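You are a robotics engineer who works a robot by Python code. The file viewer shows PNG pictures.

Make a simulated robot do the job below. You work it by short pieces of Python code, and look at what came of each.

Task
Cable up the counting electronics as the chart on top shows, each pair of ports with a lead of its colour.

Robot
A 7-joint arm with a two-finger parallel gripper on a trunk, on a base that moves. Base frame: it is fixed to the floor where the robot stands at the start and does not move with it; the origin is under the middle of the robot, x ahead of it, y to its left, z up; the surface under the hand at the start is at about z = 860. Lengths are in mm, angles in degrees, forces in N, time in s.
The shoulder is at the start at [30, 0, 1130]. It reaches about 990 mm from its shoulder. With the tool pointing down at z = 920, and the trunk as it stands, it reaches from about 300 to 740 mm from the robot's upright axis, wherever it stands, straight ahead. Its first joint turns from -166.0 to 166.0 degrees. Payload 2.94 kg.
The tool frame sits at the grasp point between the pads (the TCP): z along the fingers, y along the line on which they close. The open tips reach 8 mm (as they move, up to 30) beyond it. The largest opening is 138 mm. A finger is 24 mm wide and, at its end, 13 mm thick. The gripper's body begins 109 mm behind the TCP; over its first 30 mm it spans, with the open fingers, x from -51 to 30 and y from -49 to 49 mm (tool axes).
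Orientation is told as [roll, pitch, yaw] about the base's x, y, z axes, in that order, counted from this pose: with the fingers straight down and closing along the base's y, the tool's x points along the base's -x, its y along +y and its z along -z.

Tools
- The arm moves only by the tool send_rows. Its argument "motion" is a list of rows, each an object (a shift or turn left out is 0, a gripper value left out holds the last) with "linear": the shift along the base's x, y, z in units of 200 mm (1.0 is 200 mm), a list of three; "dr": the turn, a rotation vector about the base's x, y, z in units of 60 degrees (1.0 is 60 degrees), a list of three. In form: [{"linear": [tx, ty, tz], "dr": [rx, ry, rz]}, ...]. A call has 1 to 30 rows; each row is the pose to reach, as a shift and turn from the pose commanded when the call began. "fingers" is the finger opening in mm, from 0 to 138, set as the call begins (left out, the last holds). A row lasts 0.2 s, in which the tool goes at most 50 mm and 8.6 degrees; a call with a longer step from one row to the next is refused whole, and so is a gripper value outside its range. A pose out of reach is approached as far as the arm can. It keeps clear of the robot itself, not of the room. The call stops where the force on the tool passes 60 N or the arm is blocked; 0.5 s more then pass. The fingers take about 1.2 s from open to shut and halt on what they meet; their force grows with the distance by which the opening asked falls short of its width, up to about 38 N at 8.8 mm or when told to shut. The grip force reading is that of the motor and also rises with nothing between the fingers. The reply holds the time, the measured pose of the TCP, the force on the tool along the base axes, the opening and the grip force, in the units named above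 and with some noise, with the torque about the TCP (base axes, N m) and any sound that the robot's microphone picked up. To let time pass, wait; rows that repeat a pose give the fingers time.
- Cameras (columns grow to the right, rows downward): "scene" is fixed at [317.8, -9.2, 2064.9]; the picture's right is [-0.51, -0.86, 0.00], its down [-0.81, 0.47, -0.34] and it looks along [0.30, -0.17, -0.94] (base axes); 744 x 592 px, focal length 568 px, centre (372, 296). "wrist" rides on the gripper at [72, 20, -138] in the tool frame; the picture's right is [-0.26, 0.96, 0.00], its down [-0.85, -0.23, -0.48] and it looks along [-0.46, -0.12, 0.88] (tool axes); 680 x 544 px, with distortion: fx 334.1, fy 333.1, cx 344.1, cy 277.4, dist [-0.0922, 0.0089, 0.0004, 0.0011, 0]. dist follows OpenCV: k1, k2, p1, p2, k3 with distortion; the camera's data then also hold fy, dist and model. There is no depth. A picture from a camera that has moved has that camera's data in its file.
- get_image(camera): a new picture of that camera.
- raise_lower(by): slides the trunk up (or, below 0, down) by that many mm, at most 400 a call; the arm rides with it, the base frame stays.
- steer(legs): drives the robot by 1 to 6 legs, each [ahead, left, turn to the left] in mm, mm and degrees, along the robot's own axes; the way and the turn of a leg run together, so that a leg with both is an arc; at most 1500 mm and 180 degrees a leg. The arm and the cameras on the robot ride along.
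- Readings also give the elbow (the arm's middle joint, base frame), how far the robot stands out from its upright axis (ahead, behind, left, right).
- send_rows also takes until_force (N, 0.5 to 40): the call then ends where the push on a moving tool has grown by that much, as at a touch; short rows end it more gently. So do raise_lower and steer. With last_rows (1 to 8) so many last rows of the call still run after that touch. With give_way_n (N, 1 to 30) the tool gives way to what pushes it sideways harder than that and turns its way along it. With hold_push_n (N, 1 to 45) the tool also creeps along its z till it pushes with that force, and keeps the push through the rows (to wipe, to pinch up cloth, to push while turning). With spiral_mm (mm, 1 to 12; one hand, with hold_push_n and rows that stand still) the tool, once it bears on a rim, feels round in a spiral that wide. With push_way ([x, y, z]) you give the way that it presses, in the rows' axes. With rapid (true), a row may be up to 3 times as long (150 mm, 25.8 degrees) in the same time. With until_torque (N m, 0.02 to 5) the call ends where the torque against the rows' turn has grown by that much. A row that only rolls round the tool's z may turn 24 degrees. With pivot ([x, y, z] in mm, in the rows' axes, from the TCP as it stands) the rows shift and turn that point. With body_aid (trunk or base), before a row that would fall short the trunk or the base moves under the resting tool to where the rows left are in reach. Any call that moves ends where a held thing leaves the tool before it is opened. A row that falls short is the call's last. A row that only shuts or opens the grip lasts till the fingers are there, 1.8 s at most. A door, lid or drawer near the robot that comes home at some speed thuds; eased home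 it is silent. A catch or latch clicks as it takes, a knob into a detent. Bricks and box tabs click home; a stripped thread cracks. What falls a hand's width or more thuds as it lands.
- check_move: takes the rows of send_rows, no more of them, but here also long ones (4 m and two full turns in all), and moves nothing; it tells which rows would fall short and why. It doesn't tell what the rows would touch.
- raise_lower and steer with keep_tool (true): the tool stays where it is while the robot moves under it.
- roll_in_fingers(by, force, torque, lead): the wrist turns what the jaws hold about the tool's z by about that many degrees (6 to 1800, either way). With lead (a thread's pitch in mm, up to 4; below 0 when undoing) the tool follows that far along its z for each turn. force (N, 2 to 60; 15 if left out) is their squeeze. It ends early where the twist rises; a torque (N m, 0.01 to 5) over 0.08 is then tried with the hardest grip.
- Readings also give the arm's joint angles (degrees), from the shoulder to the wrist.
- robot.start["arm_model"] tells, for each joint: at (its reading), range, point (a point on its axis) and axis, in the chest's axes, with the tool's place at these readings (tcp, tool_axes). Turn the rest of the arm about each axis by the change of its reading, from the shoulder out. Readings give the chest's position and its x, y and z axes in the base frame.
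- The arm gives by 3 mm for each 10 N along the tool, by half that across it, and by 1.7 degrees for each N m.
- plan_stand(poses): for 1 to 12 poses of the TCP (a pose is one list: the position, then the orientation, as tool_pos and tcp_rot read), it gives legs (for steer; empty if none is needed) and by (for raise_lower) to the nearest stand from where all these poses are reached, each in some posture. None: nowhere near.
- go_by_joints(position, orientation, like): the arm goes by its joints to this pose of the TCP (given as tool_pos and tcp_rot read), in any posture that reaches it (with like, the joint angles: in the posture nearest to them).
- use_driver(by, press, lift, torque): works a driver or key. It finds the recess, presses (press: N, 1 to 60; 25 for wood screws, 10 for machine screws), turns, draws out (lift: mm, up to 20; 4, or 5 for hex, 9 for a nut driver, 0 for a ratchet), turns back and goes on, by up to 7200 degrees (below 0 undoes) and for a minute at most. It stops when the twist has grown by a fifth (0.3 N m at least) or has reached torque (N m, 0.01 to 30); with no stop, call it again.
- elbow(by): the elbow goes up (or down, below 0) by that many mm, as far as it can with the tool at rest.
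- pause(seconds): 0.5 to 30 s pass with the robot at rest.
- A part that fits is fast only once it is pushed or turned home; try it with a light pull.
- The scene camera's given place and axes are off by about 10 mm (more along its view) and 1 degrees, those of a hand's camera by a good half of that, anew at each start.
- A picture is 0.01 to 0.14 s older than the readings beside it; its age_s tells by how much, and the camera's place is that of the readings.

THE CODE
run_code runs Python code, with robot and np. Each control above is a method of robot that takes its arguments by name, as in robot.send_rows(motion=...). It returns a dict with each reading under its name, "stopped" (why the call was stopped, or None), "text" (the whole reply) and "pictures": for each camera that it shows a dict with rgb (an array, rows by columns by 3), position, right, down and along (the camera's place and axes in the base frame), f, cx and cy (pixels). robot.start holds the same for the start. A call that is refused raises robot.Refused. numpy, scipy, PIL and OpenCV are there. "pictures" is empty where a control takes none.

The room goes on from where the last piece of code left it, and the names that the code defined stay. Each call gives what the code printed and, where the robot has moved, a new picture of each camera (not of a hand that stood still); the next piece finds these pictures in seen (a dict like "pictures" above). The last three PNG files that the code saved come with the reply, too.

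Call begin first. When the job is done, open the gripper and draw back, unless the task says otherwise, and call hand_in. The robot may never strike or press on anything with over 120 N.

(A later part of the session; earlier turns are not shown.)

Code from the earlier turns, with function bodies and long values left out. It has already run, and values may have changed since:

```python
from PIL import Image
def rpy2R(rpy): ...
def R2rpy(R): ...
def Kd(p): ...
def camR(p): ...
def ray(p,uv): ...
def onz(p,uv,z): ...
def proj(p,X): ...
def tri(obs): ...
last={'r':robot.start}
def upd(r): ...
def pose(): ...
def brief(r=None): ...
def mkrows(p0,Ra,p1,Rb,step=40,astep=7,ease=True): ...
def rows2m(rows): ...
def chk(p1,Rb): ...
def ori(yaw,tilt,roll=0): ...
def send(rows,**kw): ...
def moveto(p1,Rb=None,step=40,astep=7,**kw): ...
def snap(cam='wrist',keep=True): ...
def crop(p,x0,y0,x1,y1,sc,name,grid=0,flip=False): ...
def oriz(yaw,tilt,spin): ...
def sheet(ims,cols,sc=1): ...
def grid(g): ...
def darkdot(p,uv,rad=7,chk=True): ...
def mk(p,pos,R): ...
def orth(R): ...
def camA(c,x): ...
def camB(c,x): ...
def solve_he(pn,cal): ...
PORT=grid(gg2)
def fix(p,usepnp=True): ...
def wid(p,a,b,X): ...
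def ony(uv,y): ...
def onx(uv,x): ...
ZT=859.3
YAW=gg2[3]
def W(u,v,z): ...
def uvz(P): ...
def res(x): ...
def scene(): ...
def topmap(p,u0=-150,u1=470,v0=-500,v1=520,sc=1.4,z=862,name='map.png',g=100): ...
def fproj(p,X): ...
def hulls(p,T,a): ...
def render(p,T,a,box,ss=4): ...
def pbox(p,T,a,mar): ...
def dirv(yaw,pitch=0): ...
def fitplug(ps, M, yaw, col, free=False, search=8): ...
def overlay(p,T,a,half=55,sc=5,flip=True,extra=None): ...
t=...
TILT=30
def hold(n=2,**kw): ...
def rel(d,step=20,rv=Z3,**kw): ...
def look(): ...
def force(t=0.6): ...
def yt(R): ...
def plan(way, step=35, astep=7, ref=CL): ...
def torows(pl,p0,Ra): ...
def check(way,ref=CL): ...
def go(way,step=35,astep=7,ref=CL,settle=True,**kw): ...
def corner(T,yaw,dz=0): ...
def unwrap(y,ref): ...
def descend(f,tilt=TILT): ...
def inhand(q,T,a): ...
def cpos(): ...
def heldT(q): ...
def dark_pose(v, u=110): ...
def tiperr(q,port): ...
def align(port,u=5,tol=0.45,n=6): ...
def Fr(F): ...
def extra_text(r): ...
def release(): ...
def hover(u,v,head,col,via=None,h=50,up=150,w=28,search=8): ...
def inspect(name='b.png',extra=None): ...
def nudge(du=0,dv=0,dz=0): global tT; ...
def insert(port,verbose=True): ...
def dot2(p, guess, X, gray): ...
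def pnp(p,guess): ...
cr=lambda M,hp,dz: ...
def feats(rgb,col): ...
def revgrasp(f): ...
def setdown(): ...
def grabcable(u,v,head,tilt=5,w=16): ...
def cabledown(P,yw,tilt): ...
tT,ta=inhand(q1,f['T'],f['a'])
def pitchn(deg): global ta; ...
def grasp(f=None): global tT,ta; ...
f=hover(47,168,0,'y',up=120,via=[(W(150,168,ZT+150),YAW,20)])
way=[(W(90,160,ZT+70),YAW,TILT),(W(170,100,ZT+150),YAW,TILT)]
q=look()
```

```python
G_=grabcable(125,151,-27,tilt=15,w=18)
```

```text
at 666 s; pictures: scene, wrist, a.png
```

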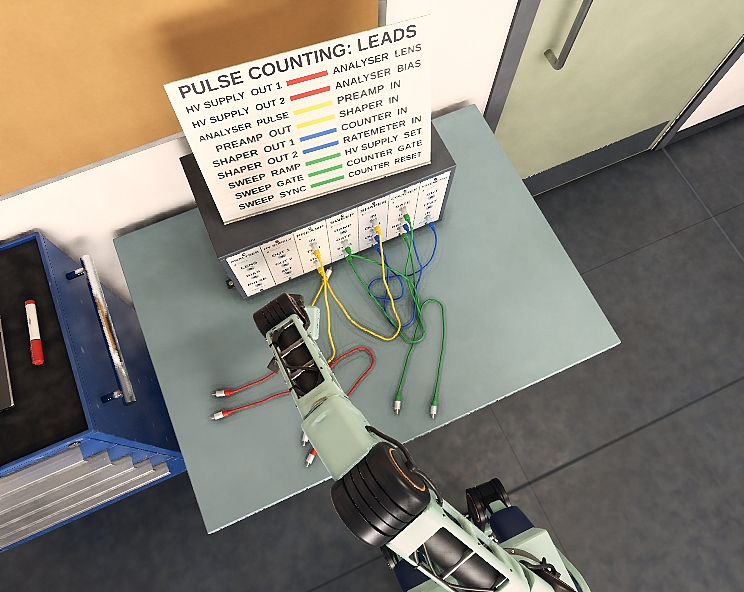

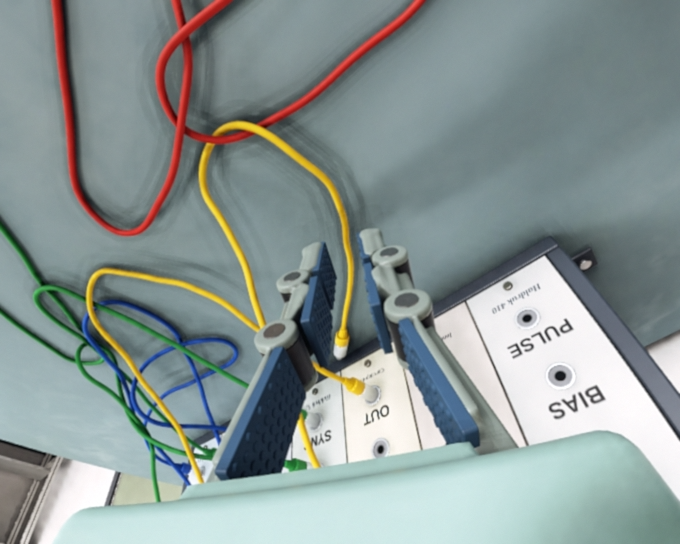

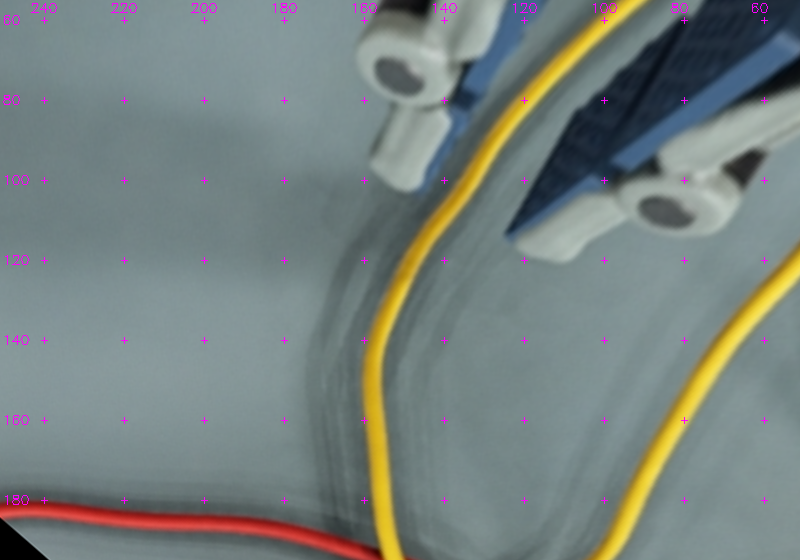

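```python
cabledown(*G_)
assert last['r']['gripper_width']>1.5
try: go([(W(140,190,ZT+10),YAW-35,15),(W(145,285,ZT+10),YAW-55,15)],step=8,astep=3,until_force=4)
except RuntimeError as e: print(str(e)[-300:])
brief();topmap(scene());
```

```text
down [131.37  154.407 858.31 ] True
width 1.9 38.1 [0.2, -0.3, -1.1]
t 677.5 pos [686.4, 65.2, 901.4] rot [0.0, -15.1, -61.3] F [-0.6, -0.8, 0.0] T [0.01, 0.0, 0.02] w 1.9 gf 38.2 
   q [-45.9, 62.5, -32.3, 58.5, 15.1, 62.5, 78.1] el [329.0, 53.9, 1275.5] stopped: None
at 678 s; pictures: scene, wrist, map.png
```

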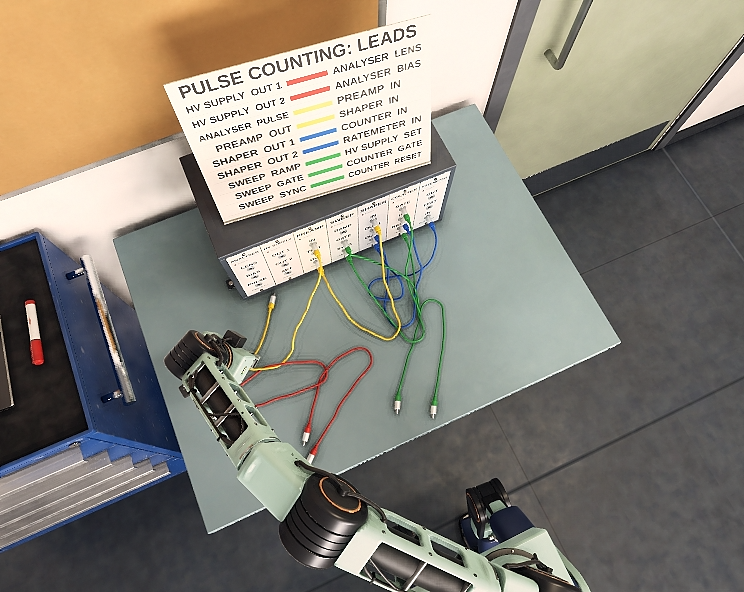

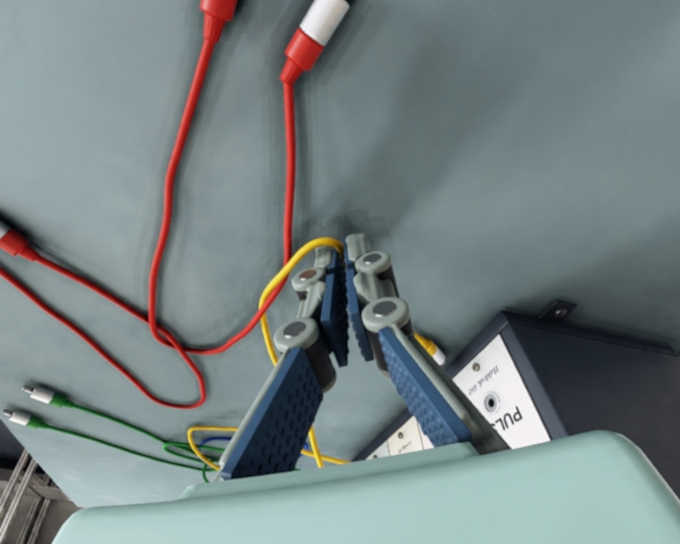

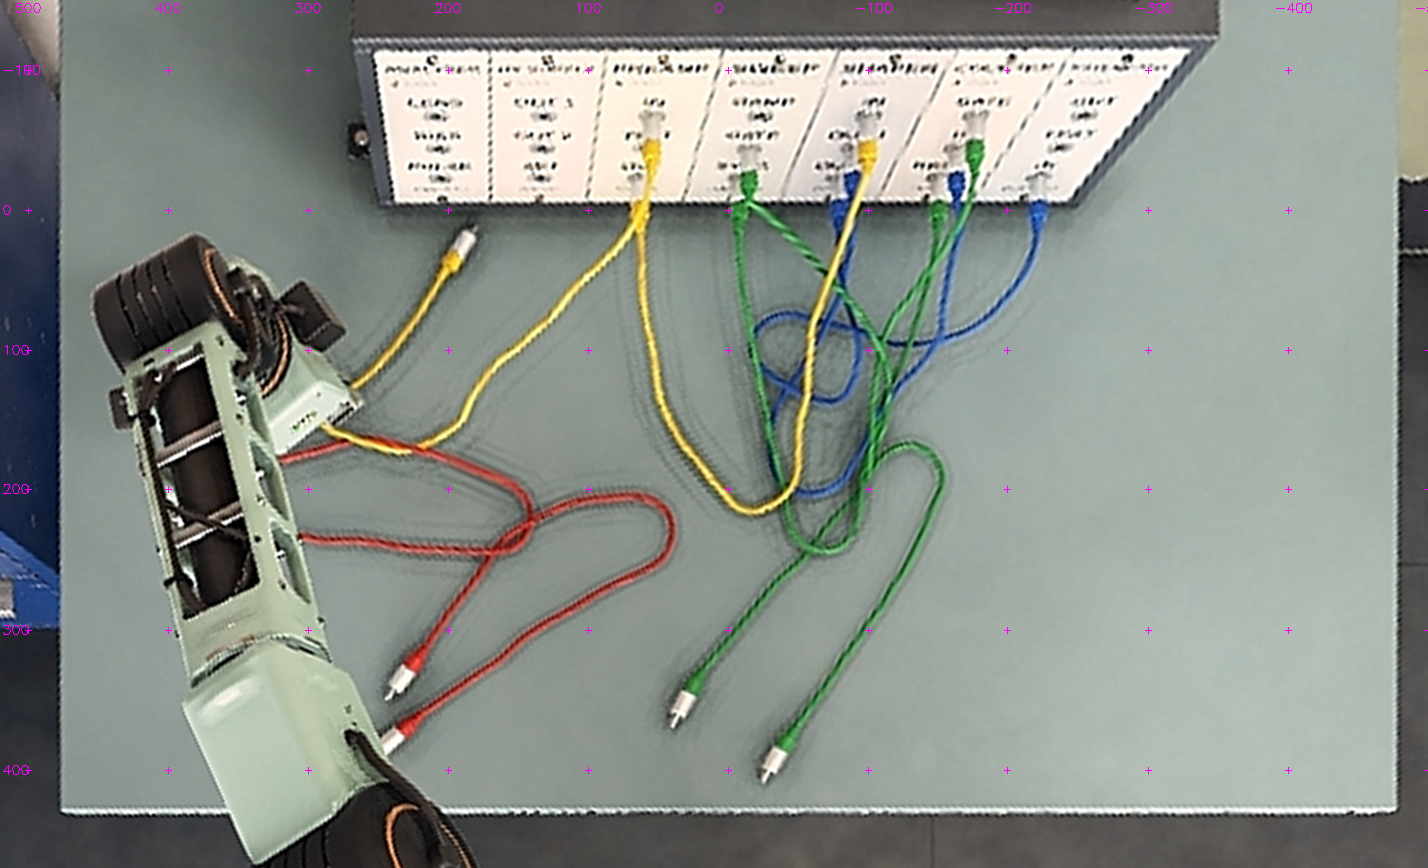

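```python
try: go([(W(185,295,ZT+12),YAW-45,15)],step=6,astep=3,until_force=3)
except RuntimeError as e: print(str(e)[-300:])
brief();a=topmap(scene(),u0=-50,u1=430,v0=-100,v1=480,sc=1.5,name=None)
rel([0,0,-7],step=3);hold(3,fingers=16);rel([0,0,60],step=12);upd(robot.pause(seconds=1.5))
go([(W(170,260,ZT+130),YAW-25,12)]);upd(robot.pause(seconds=1.5))
q=look();topmap(q,u0=-30,u1=330,v0=20,v1=420,sc=3,name='b.png',g=20);Image.fromarray(a).save('a.png')
```

```text
t 679.8 pos [650.2, 78.1, 902.8] rot [0.2, -14.6, -51.4] F [0.4, -0.2, 1.4] T [-0.05, -0.01, 0.04] w 1.9 gf 37.5 
   q [-50.6, 55.3, -30.5, 72.5, 12.9, 53.4, 70.4] el [294.6, 61.0, 1317.0] stopped: None
at 688 s; pictures: scene, wrist, b.png, a.png
```

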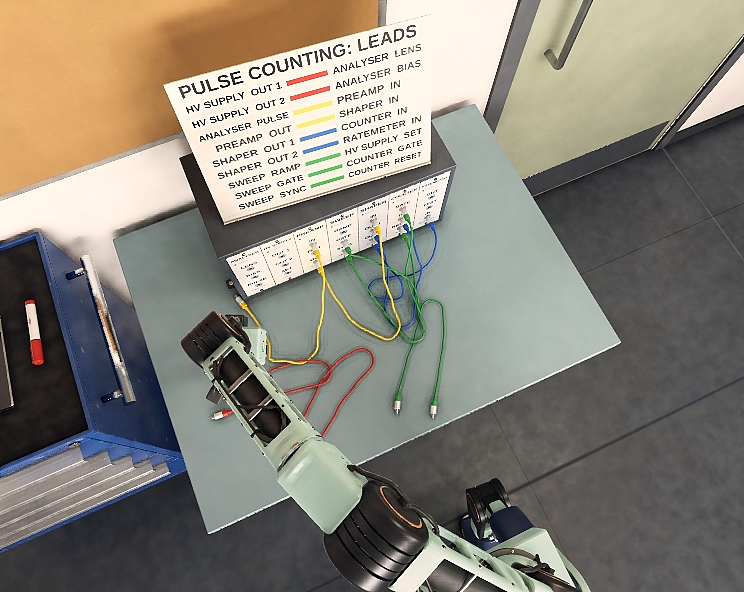

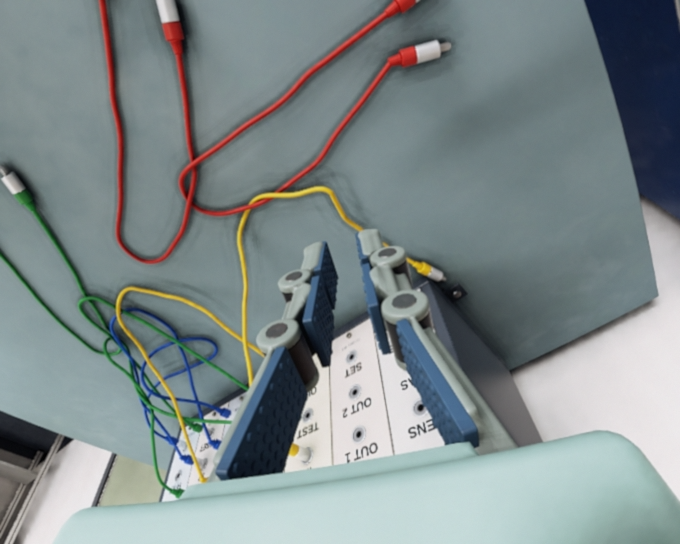

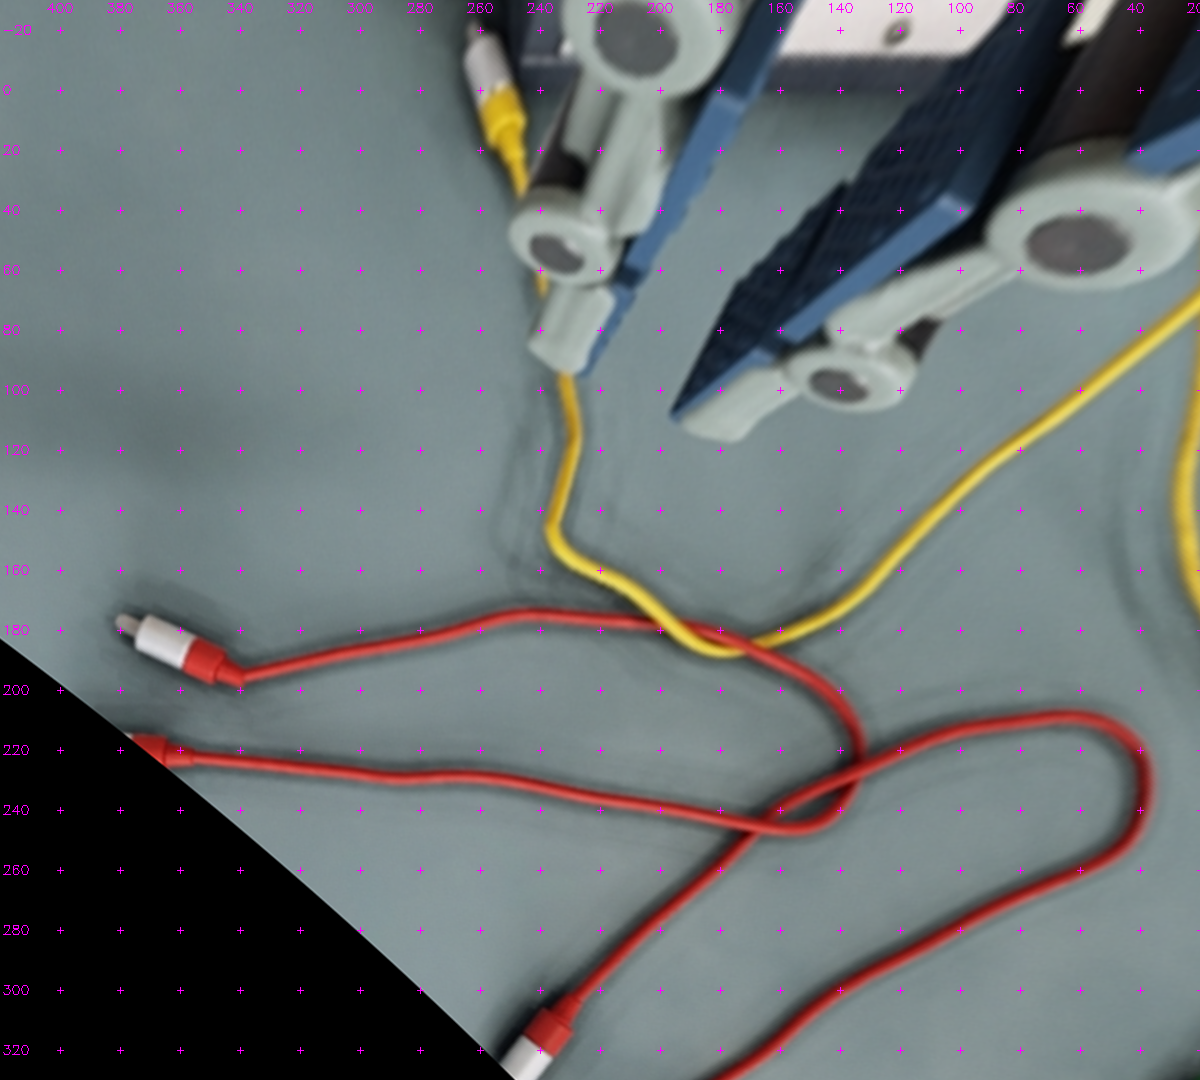

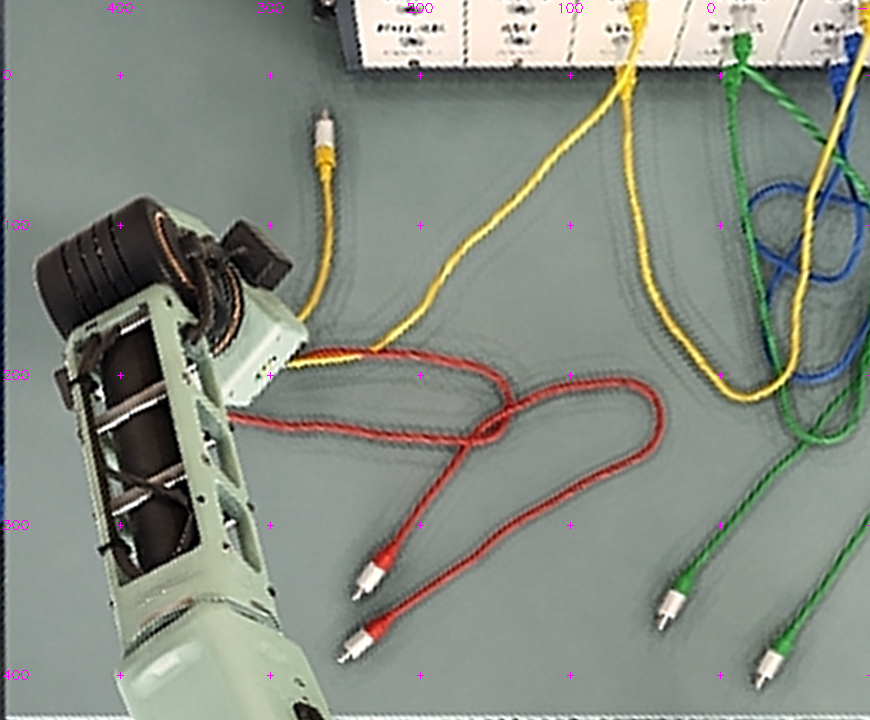

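```python
G_=grabcable(72,238,10,tilt=20,w=18)
```

```text
at 690 s; pictures: scene, wrist, a.png
```

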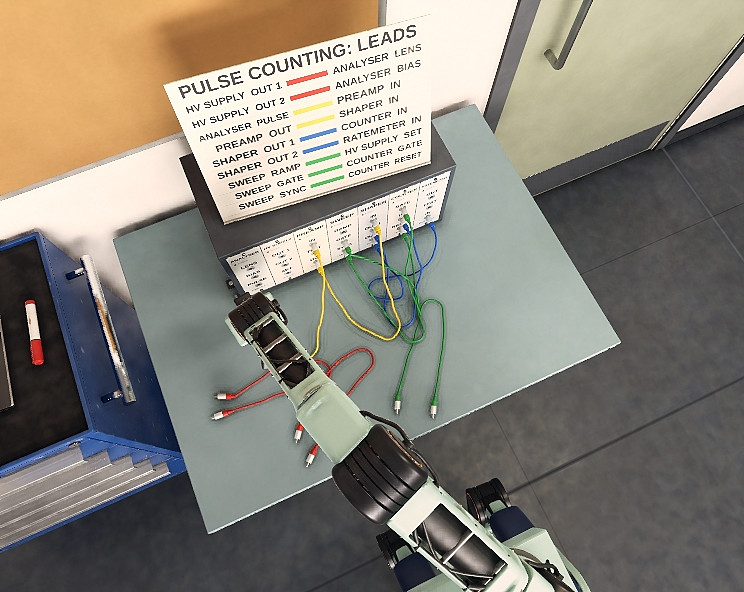

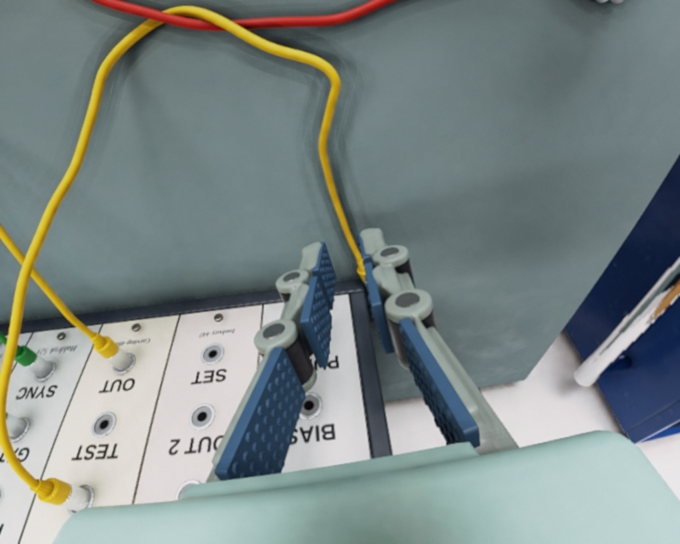

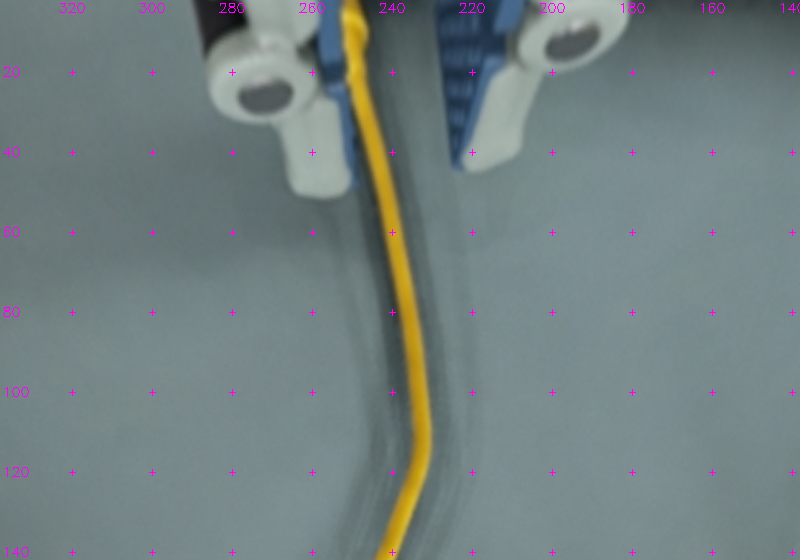

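```python
P,yw,tl=G_;cabledown(P+dirv(yw)*8,yw,tl)
assert last['r']['gripper_width']>1.5
try: go([(W(115,250,ZT+6),YAW+10,tl),(W(140,300,ZT+6),YAW+25,tl),(W(130,335,ZT+6),YAW+35,tl)],step=6,astep=3,until_force=3)
except RuntimeError as e: print(str(e)[-300:])
brief();a=topmap(scene(),u0=-50,u1=430,v0=-100,v1=480,sc=1.5,name=None)
rel([0,0,-5],step=2);hold(3,fingers=9);upd(robot.pause(seconds=1.5));hold(2,fingers=16);rel([0,0,70],step=12);upd(robot.pause(seconds=2))
q=look();topmap(q,u0=-60,u1=260,v0=120,v1=480,sc=3,name='b.png',g=20);Image.fromarray(a).save('a.png')
```

```text
down [ 72.539 239.974 859.607] True
width 1.9 37.4 [-0.5, -0.4, 0.7]
t 701.6 pos [706.9, 116.6, 898.2] rot [0.0, -20.2, 28.7] F [0.0, -0.4, -1.7] T [-0.02, 0.01, 0.0] w 1.9 gf 37.7 
   q [-28.4, 51.5, -1.7, 74.9, 7.1, 33.8, -12.8] el [341.4, -30.2, 1330.8] stopped: None
at 710 s; pictures: scene, wrist, b.png, a.png
```

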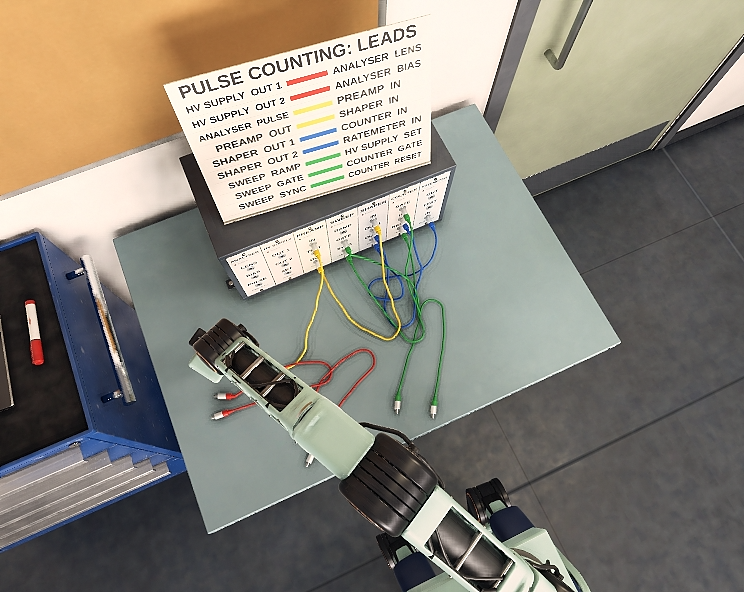

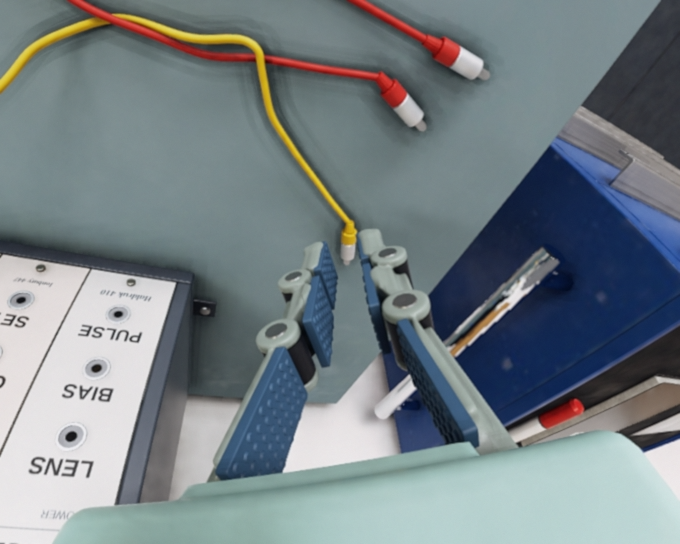

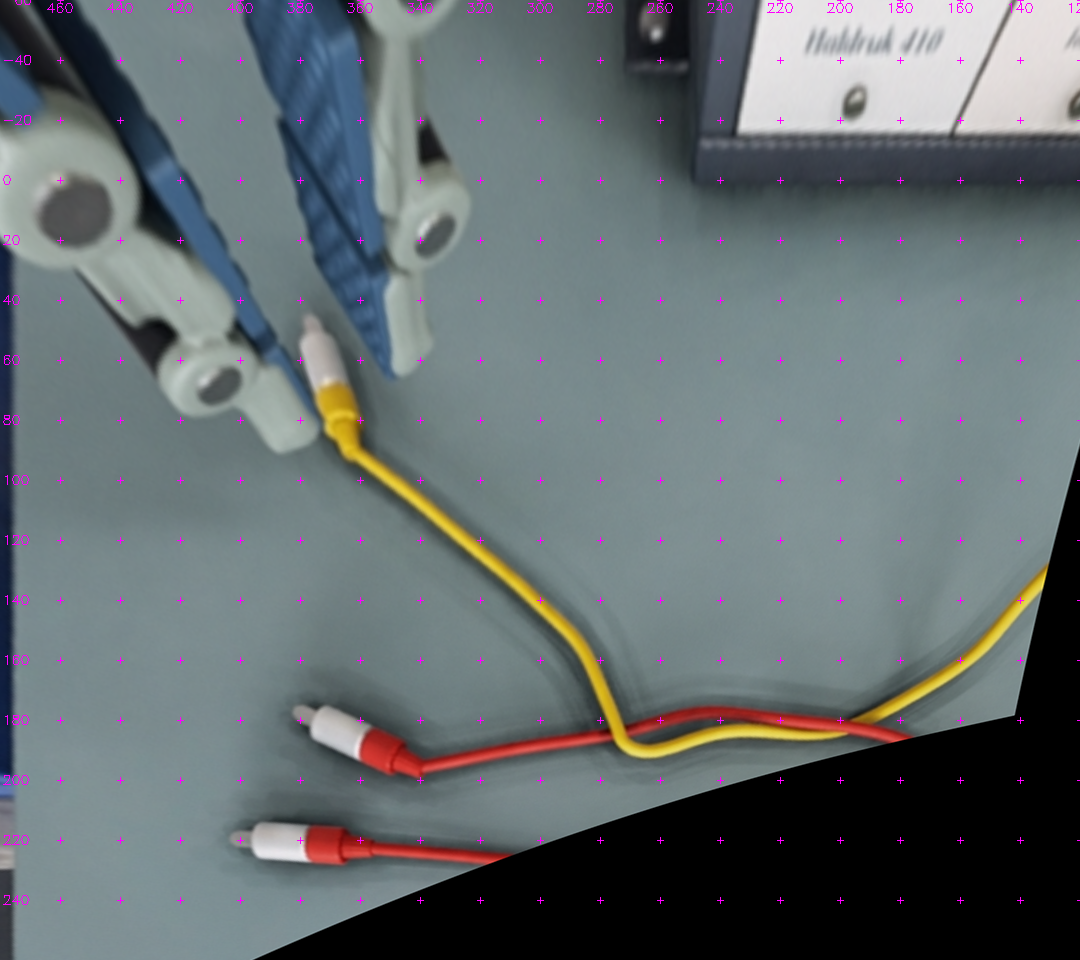

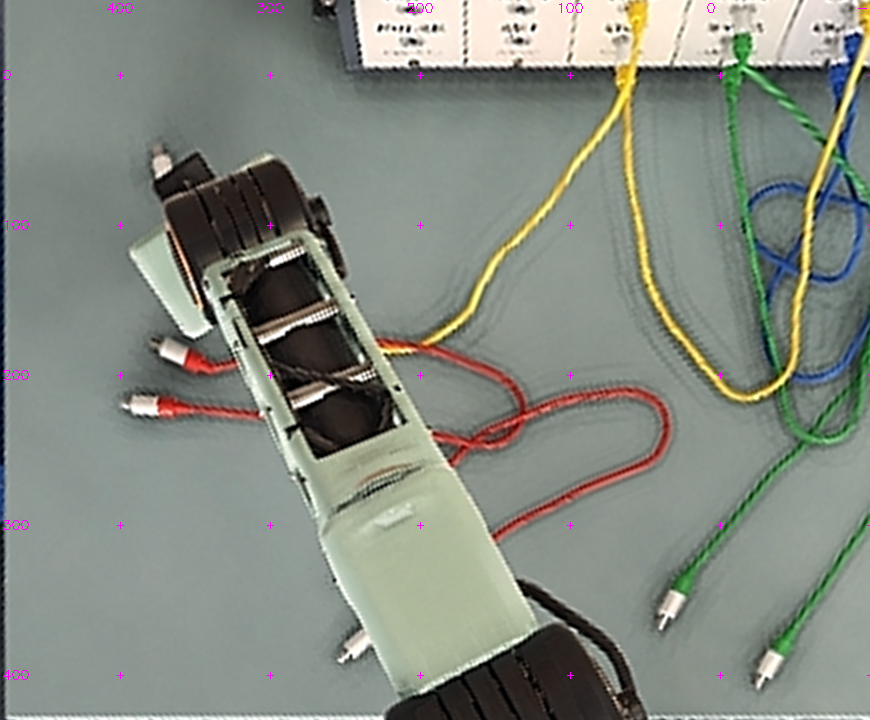

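```python
f=hover(72,369,17,'y',up=80);assert f['q']>0.6
grasp()
way=[(W(110,330,ZT+60),YAW+10,TILT),(W(135,230,ZT+70),YAW,TILT)]
go(way,step=12,astep=4,settle=False)
go([(dark_pose(204,100),YAW,TILT)],ref=tT,step=14);q=inspect();brief();topmap(scene());
```

```text
plug [ 75.498 367.105 865.5  ] 18.6 q 0.83 joints [-39.5, 52.7, -14.3, 69.6, 5.6, 29.9, 12.6]
touch corner err [ 1.36  -1.5    0.127] [0.0, -0.7, 1.0]
width 11.5 37.3 [-0.4, 0.0, 0.2]
in hand [-21.273   1.     41.655] [-0.864 -0.003  0.503]
corner z 858.835516581826 0
lifted 11.5
t 723.3 pos [682.5, -12.7, 952.0] rot [0.1, -30.1, -6.7] F [-0.6, -0.1, -0.5] T [0.01, -0.03, 0.03] w 11.5 gf 37.9 
   q [-40.7, 37.5, -23.5, 99.4, 5.5, 17.9, 20.6] el [268.0, -20.2, 1402.6] stopped: None
at 723 s; pictures: scene, wrist, a.png, b.png, map.png
```

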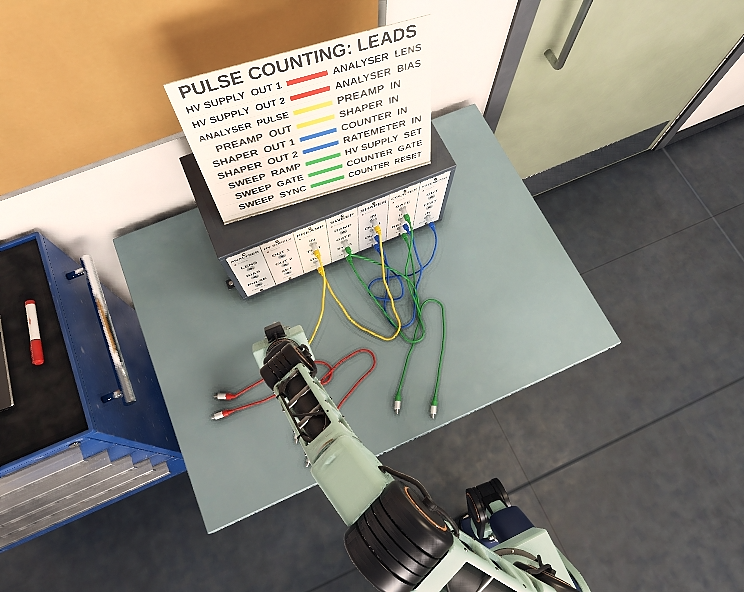

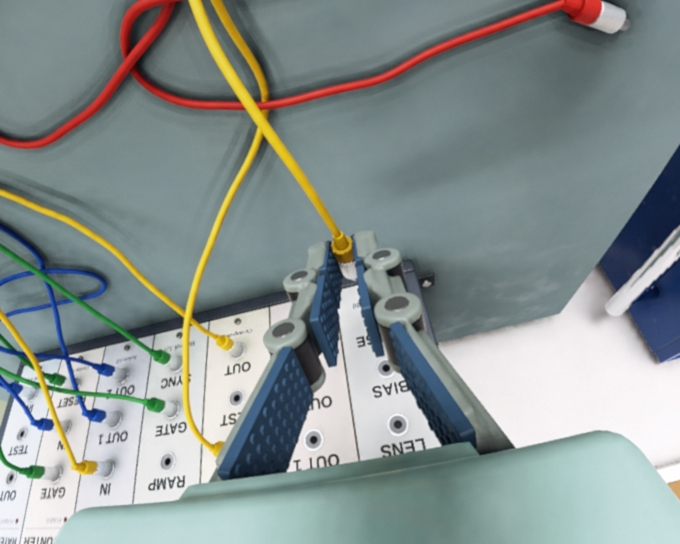

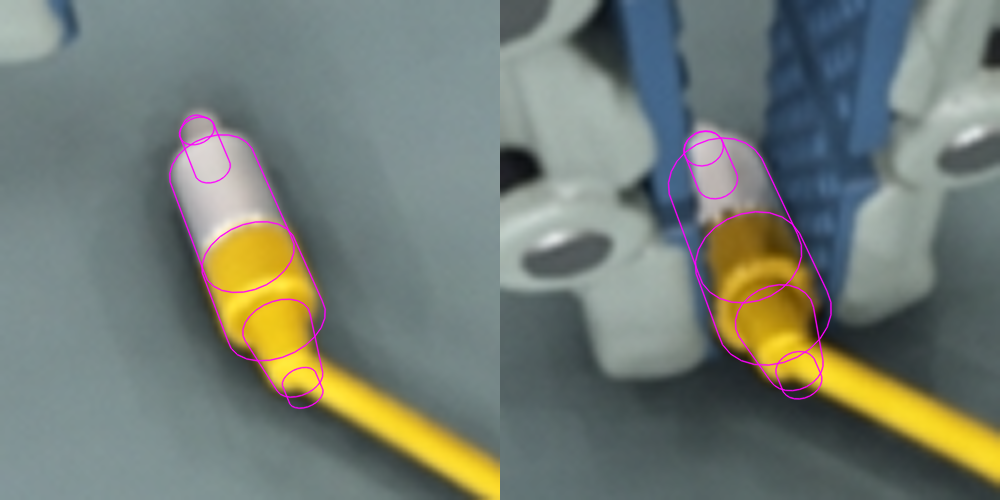

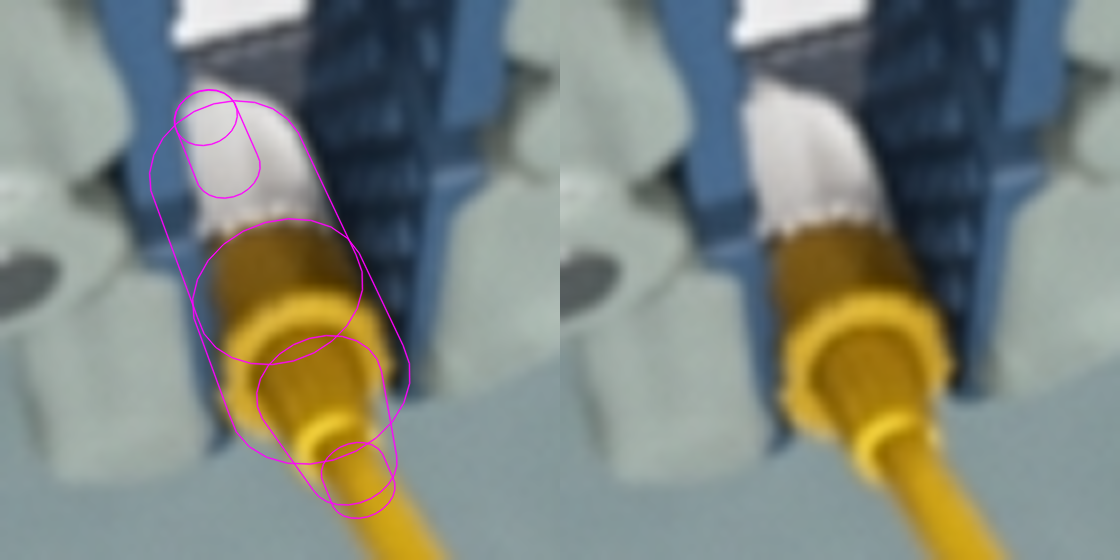

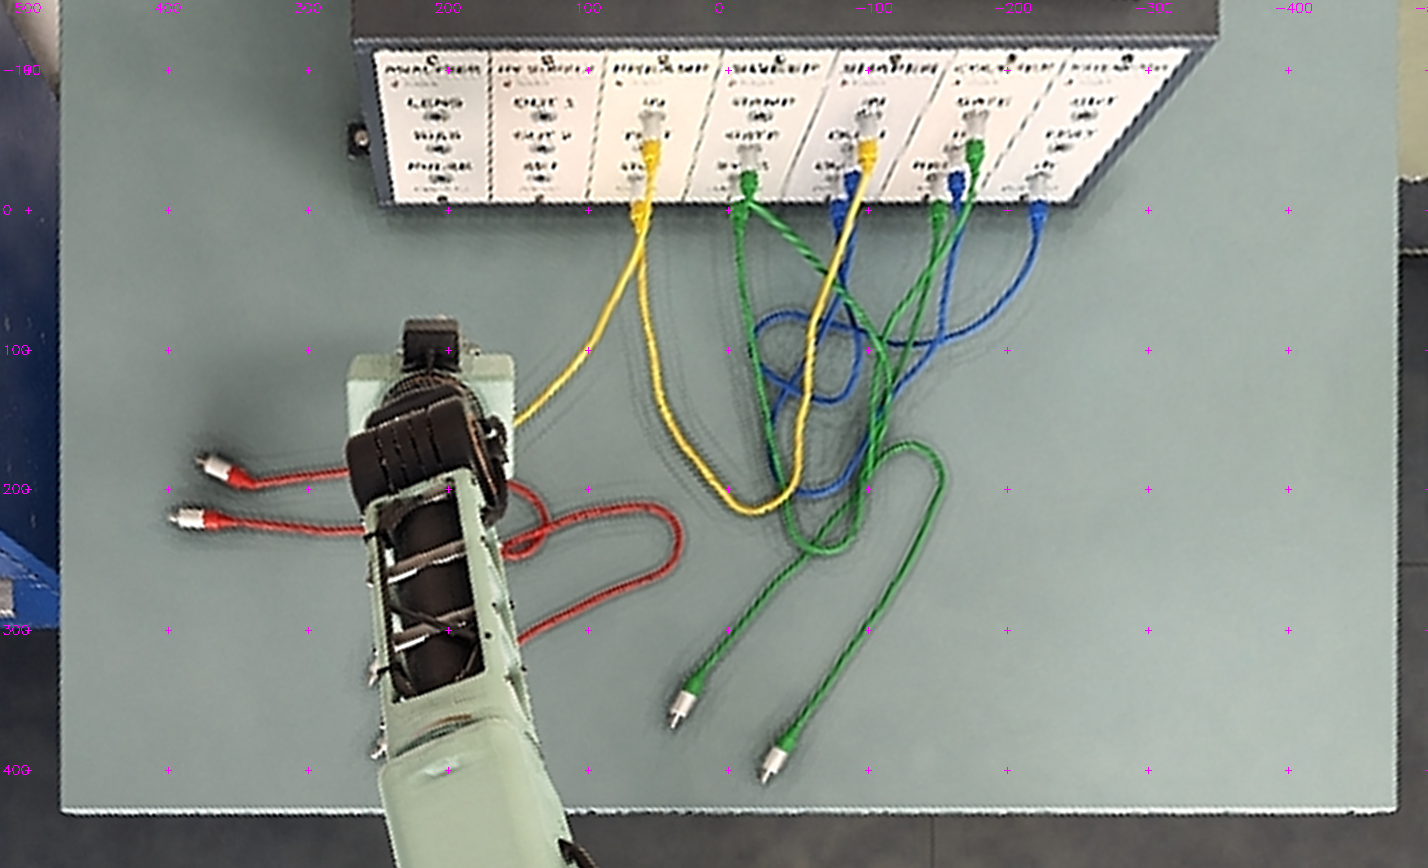

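```python
nudge(du=0.7,dz=0.4)
q=insert(PORT[0][2])
go([(W(140,204,ZT+220),YAW,TILT),(W(330,80,ZT+220),YAW+10,10)]);upd(robot.pause(seconds=1));brief()
q=look();topmap(q,u0=-50,u1=430,v0=-250,v1=430,sc=2,name='b.png',g=50);
```

```text
align [8.083 0.099 1.106] [ 0.328 -0.32 ] 4
  align [ 4.411 -0.315 -0.404] [ 0.23 -0.3 ] 5
  align [ 4.52  -0.157 -0.246] [ 0.265 -0.28 ] 5
   [ 2.4 -0.3  0.1] [ 0.3 -0.3] [0.1 0.7 0. ] 11.5 []
   [ 0.  -0.3  0.1] [ 0.3 -0.3] [ 0.9 -0.9  1.1] 11.5 []
   [-1.4 -0.3  0.1] [ 0.3 -0.4] [ 2.2 -0.8  0. ] 11.5 []
   [-3.4 -0.3  0.1] [ 0.2 -0.7] [ 5.7 -0.7 -0.1] 11.5 []
   [-4.4 -0.3  0.1] [ 0.2 -0.8] [ 9.7 -1.8  0.5] 11.5 []
   [-5.1 -0.3  0.1] [ 0.2 -0.9] [ 9.9 -2.2  1.9] 11.5 []
   [-9.1 -0.3  0.1] [ 0.2 -0.8] [ 8.1 -1.2  0.5] 11.5 ['heard: snap']
   [-9.1 -0.3  0.1] [ 0.3 -0.9] [11.5 -1.8  0.7] 11.5 []
   [-9.  -0.3  0.1] [ 0.4 -0.1] [-3.1  0.9 -2.1] 11.5 []
pull test True depth -9.1 -9.0
t 742.1 pos [487.1, -111.8, 1111.0] rot [-0.2, -10.2, 3.2] F [0.4, -0.4, -0.9] T [0.0, -0.02, -0.02] w 25.5 gf 0.1 
   q [-33.9, 2.2, -23.5, 112.8, 0.7, 54.9, 0.5] el [105.5, -136.8, 1495.2] stopped: None
at 742 s; pictures: scene, wrist, a.png, b.png
```

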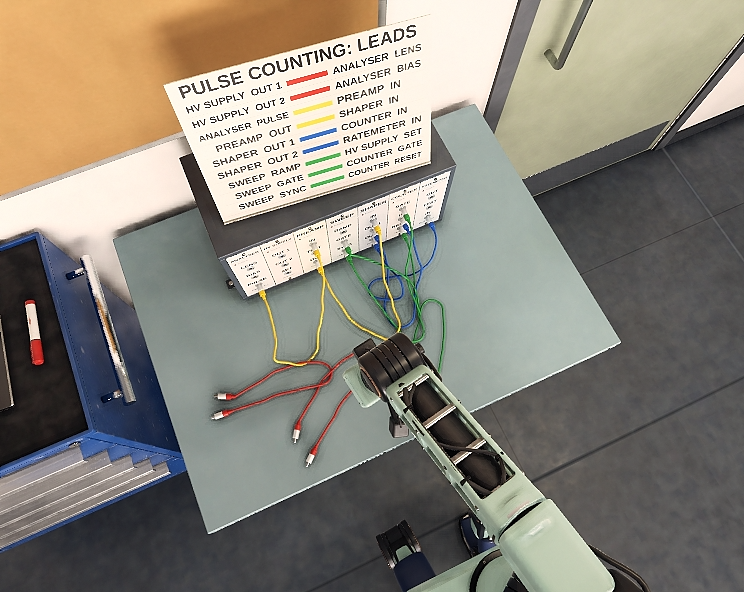

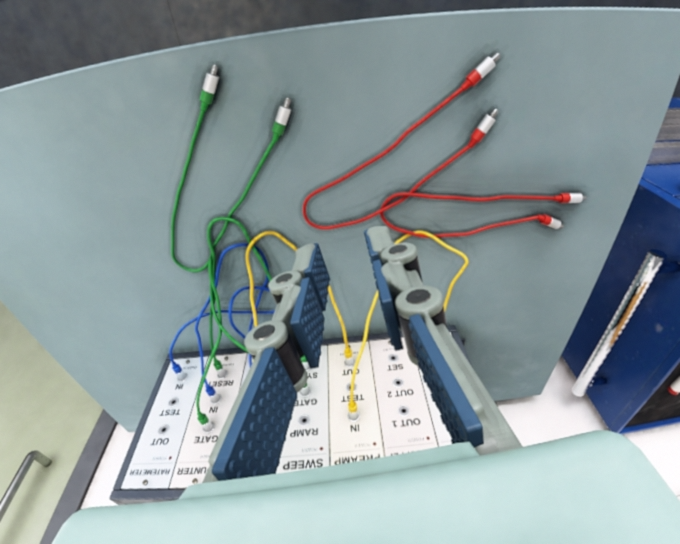

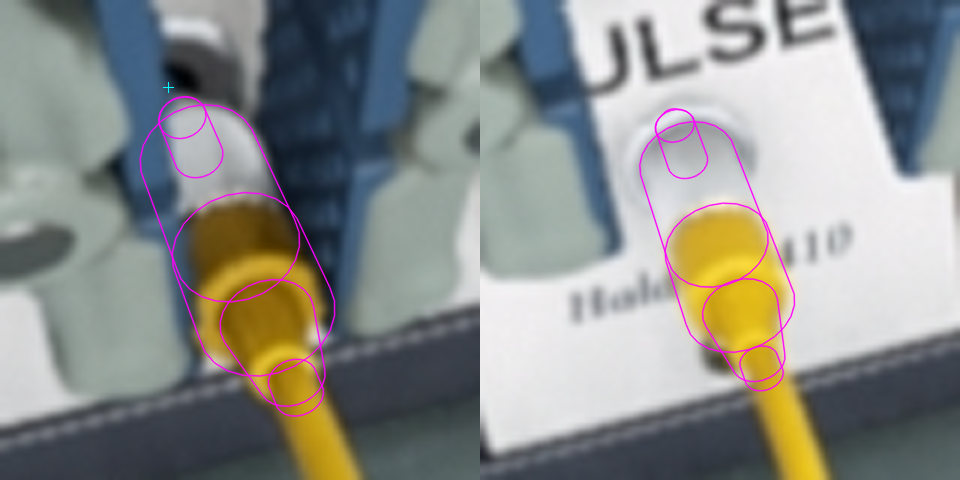

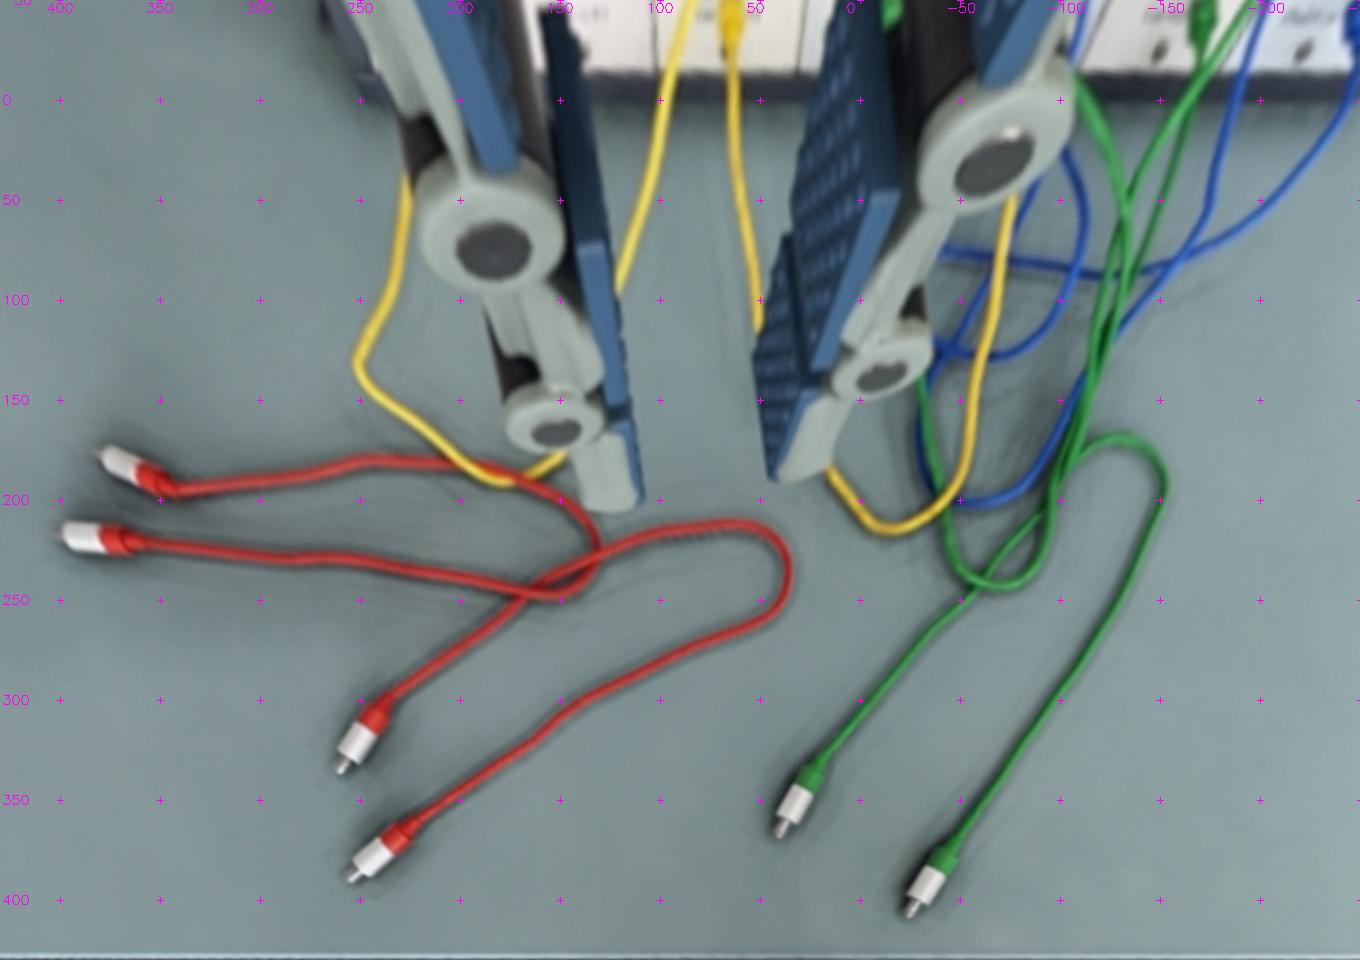

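```python
f=hover(386,-38,148,'g',up=130,via=[(W(350,0,ZT+200),YAW+80,10)]);assert f['q']>0.6
grasp()
way=[(W(385,-50,ZT+80),YAW+140,22),(W(380,-130,ZT+100),YAW+60,10),(W(385,-250,ZT+90),YAW-20,10),(W(390,-380,ZT+80),YAW-60,12)]
t=check(way);print(t);assert 'every' in t
go(way,step=12,astep=5);upd(robot.pause(seconds=1));brief();topmap(scene());
```

```text
plug [386.483 -36.401 865.5  ] 146.9 q 0.83 joints [5.6, 35.4, -11.0, 102.6, 14.7, 72.5, -172.6]
touch corner err [ 1.462 -2.083 -0.704] [-0.3, -0.3, -0.2]
width 11.5 38.2 [-0.7, 0.0, 0.2]
in hand [-22.267   0.447  41.031] [-0.866 -0.001  0.5  ]
corner z 857.9192774574202 0
lifted 11.5
would fall short: row 14, 15, 16 (row 14: joint 6, 7 at its end (1 is at the shoulder); short by 19.0 mm and 143.0 degrees; another posture of the arm reaches the last pose; with body_aid the robot looks for a place from which the rows are in reach)
Traceback (most recent call last):
  File "code79", line 4, in <module>
    t=check(way);print(t);assert 'every' in t
                                 ^^^^^^^^^^^^
AssertionError
at 756 s; pictures: scene, wrist, a.png
```

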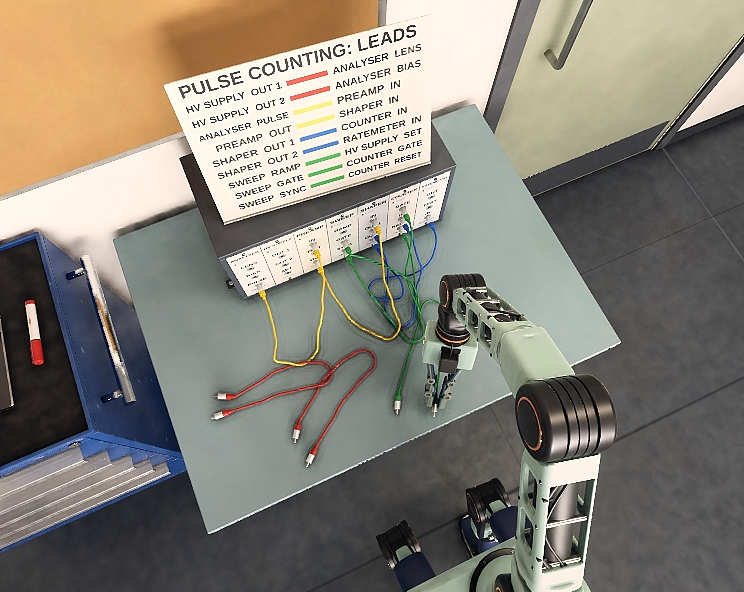

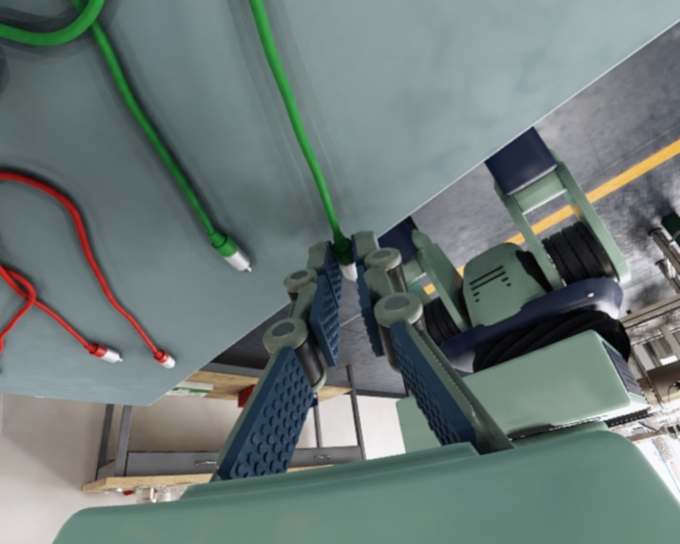

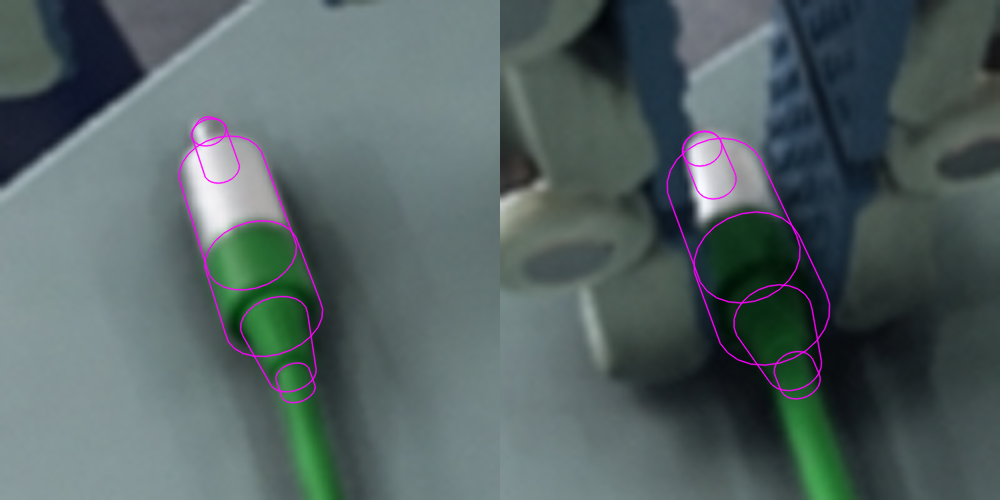

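```python
way=[(W(385,-50,ZT+80),YAW+140,22),(W(380,-130,ZT+100),YAW+60,10),(W(385,-250,ZT+90),YAW+10,10),(W(390,-370,ZT+80),YAW-10,12)]
t=check(way);print(t);assert 'every' in t
go(way,step=12,astep=5);upd(robot.pause(seconds=1));brief();topmap(scene());
```

```text
every row is in reach
t 766.9 pos [373.6, -556.6, 969.6] rot [0.0, -12.0, -16.2] F [0.3, -0.3, 0.2] T [0.02, -0.02, 0.0] w 11.5 gf 37.9 
   q [32.4, 28.0, -22.7, 105.6, 27.8, 42.6, -61.7] el [205.2, -280.1, 1438.6] stopped: None
at 767 s; pictures: scene, wrist, map.png
```

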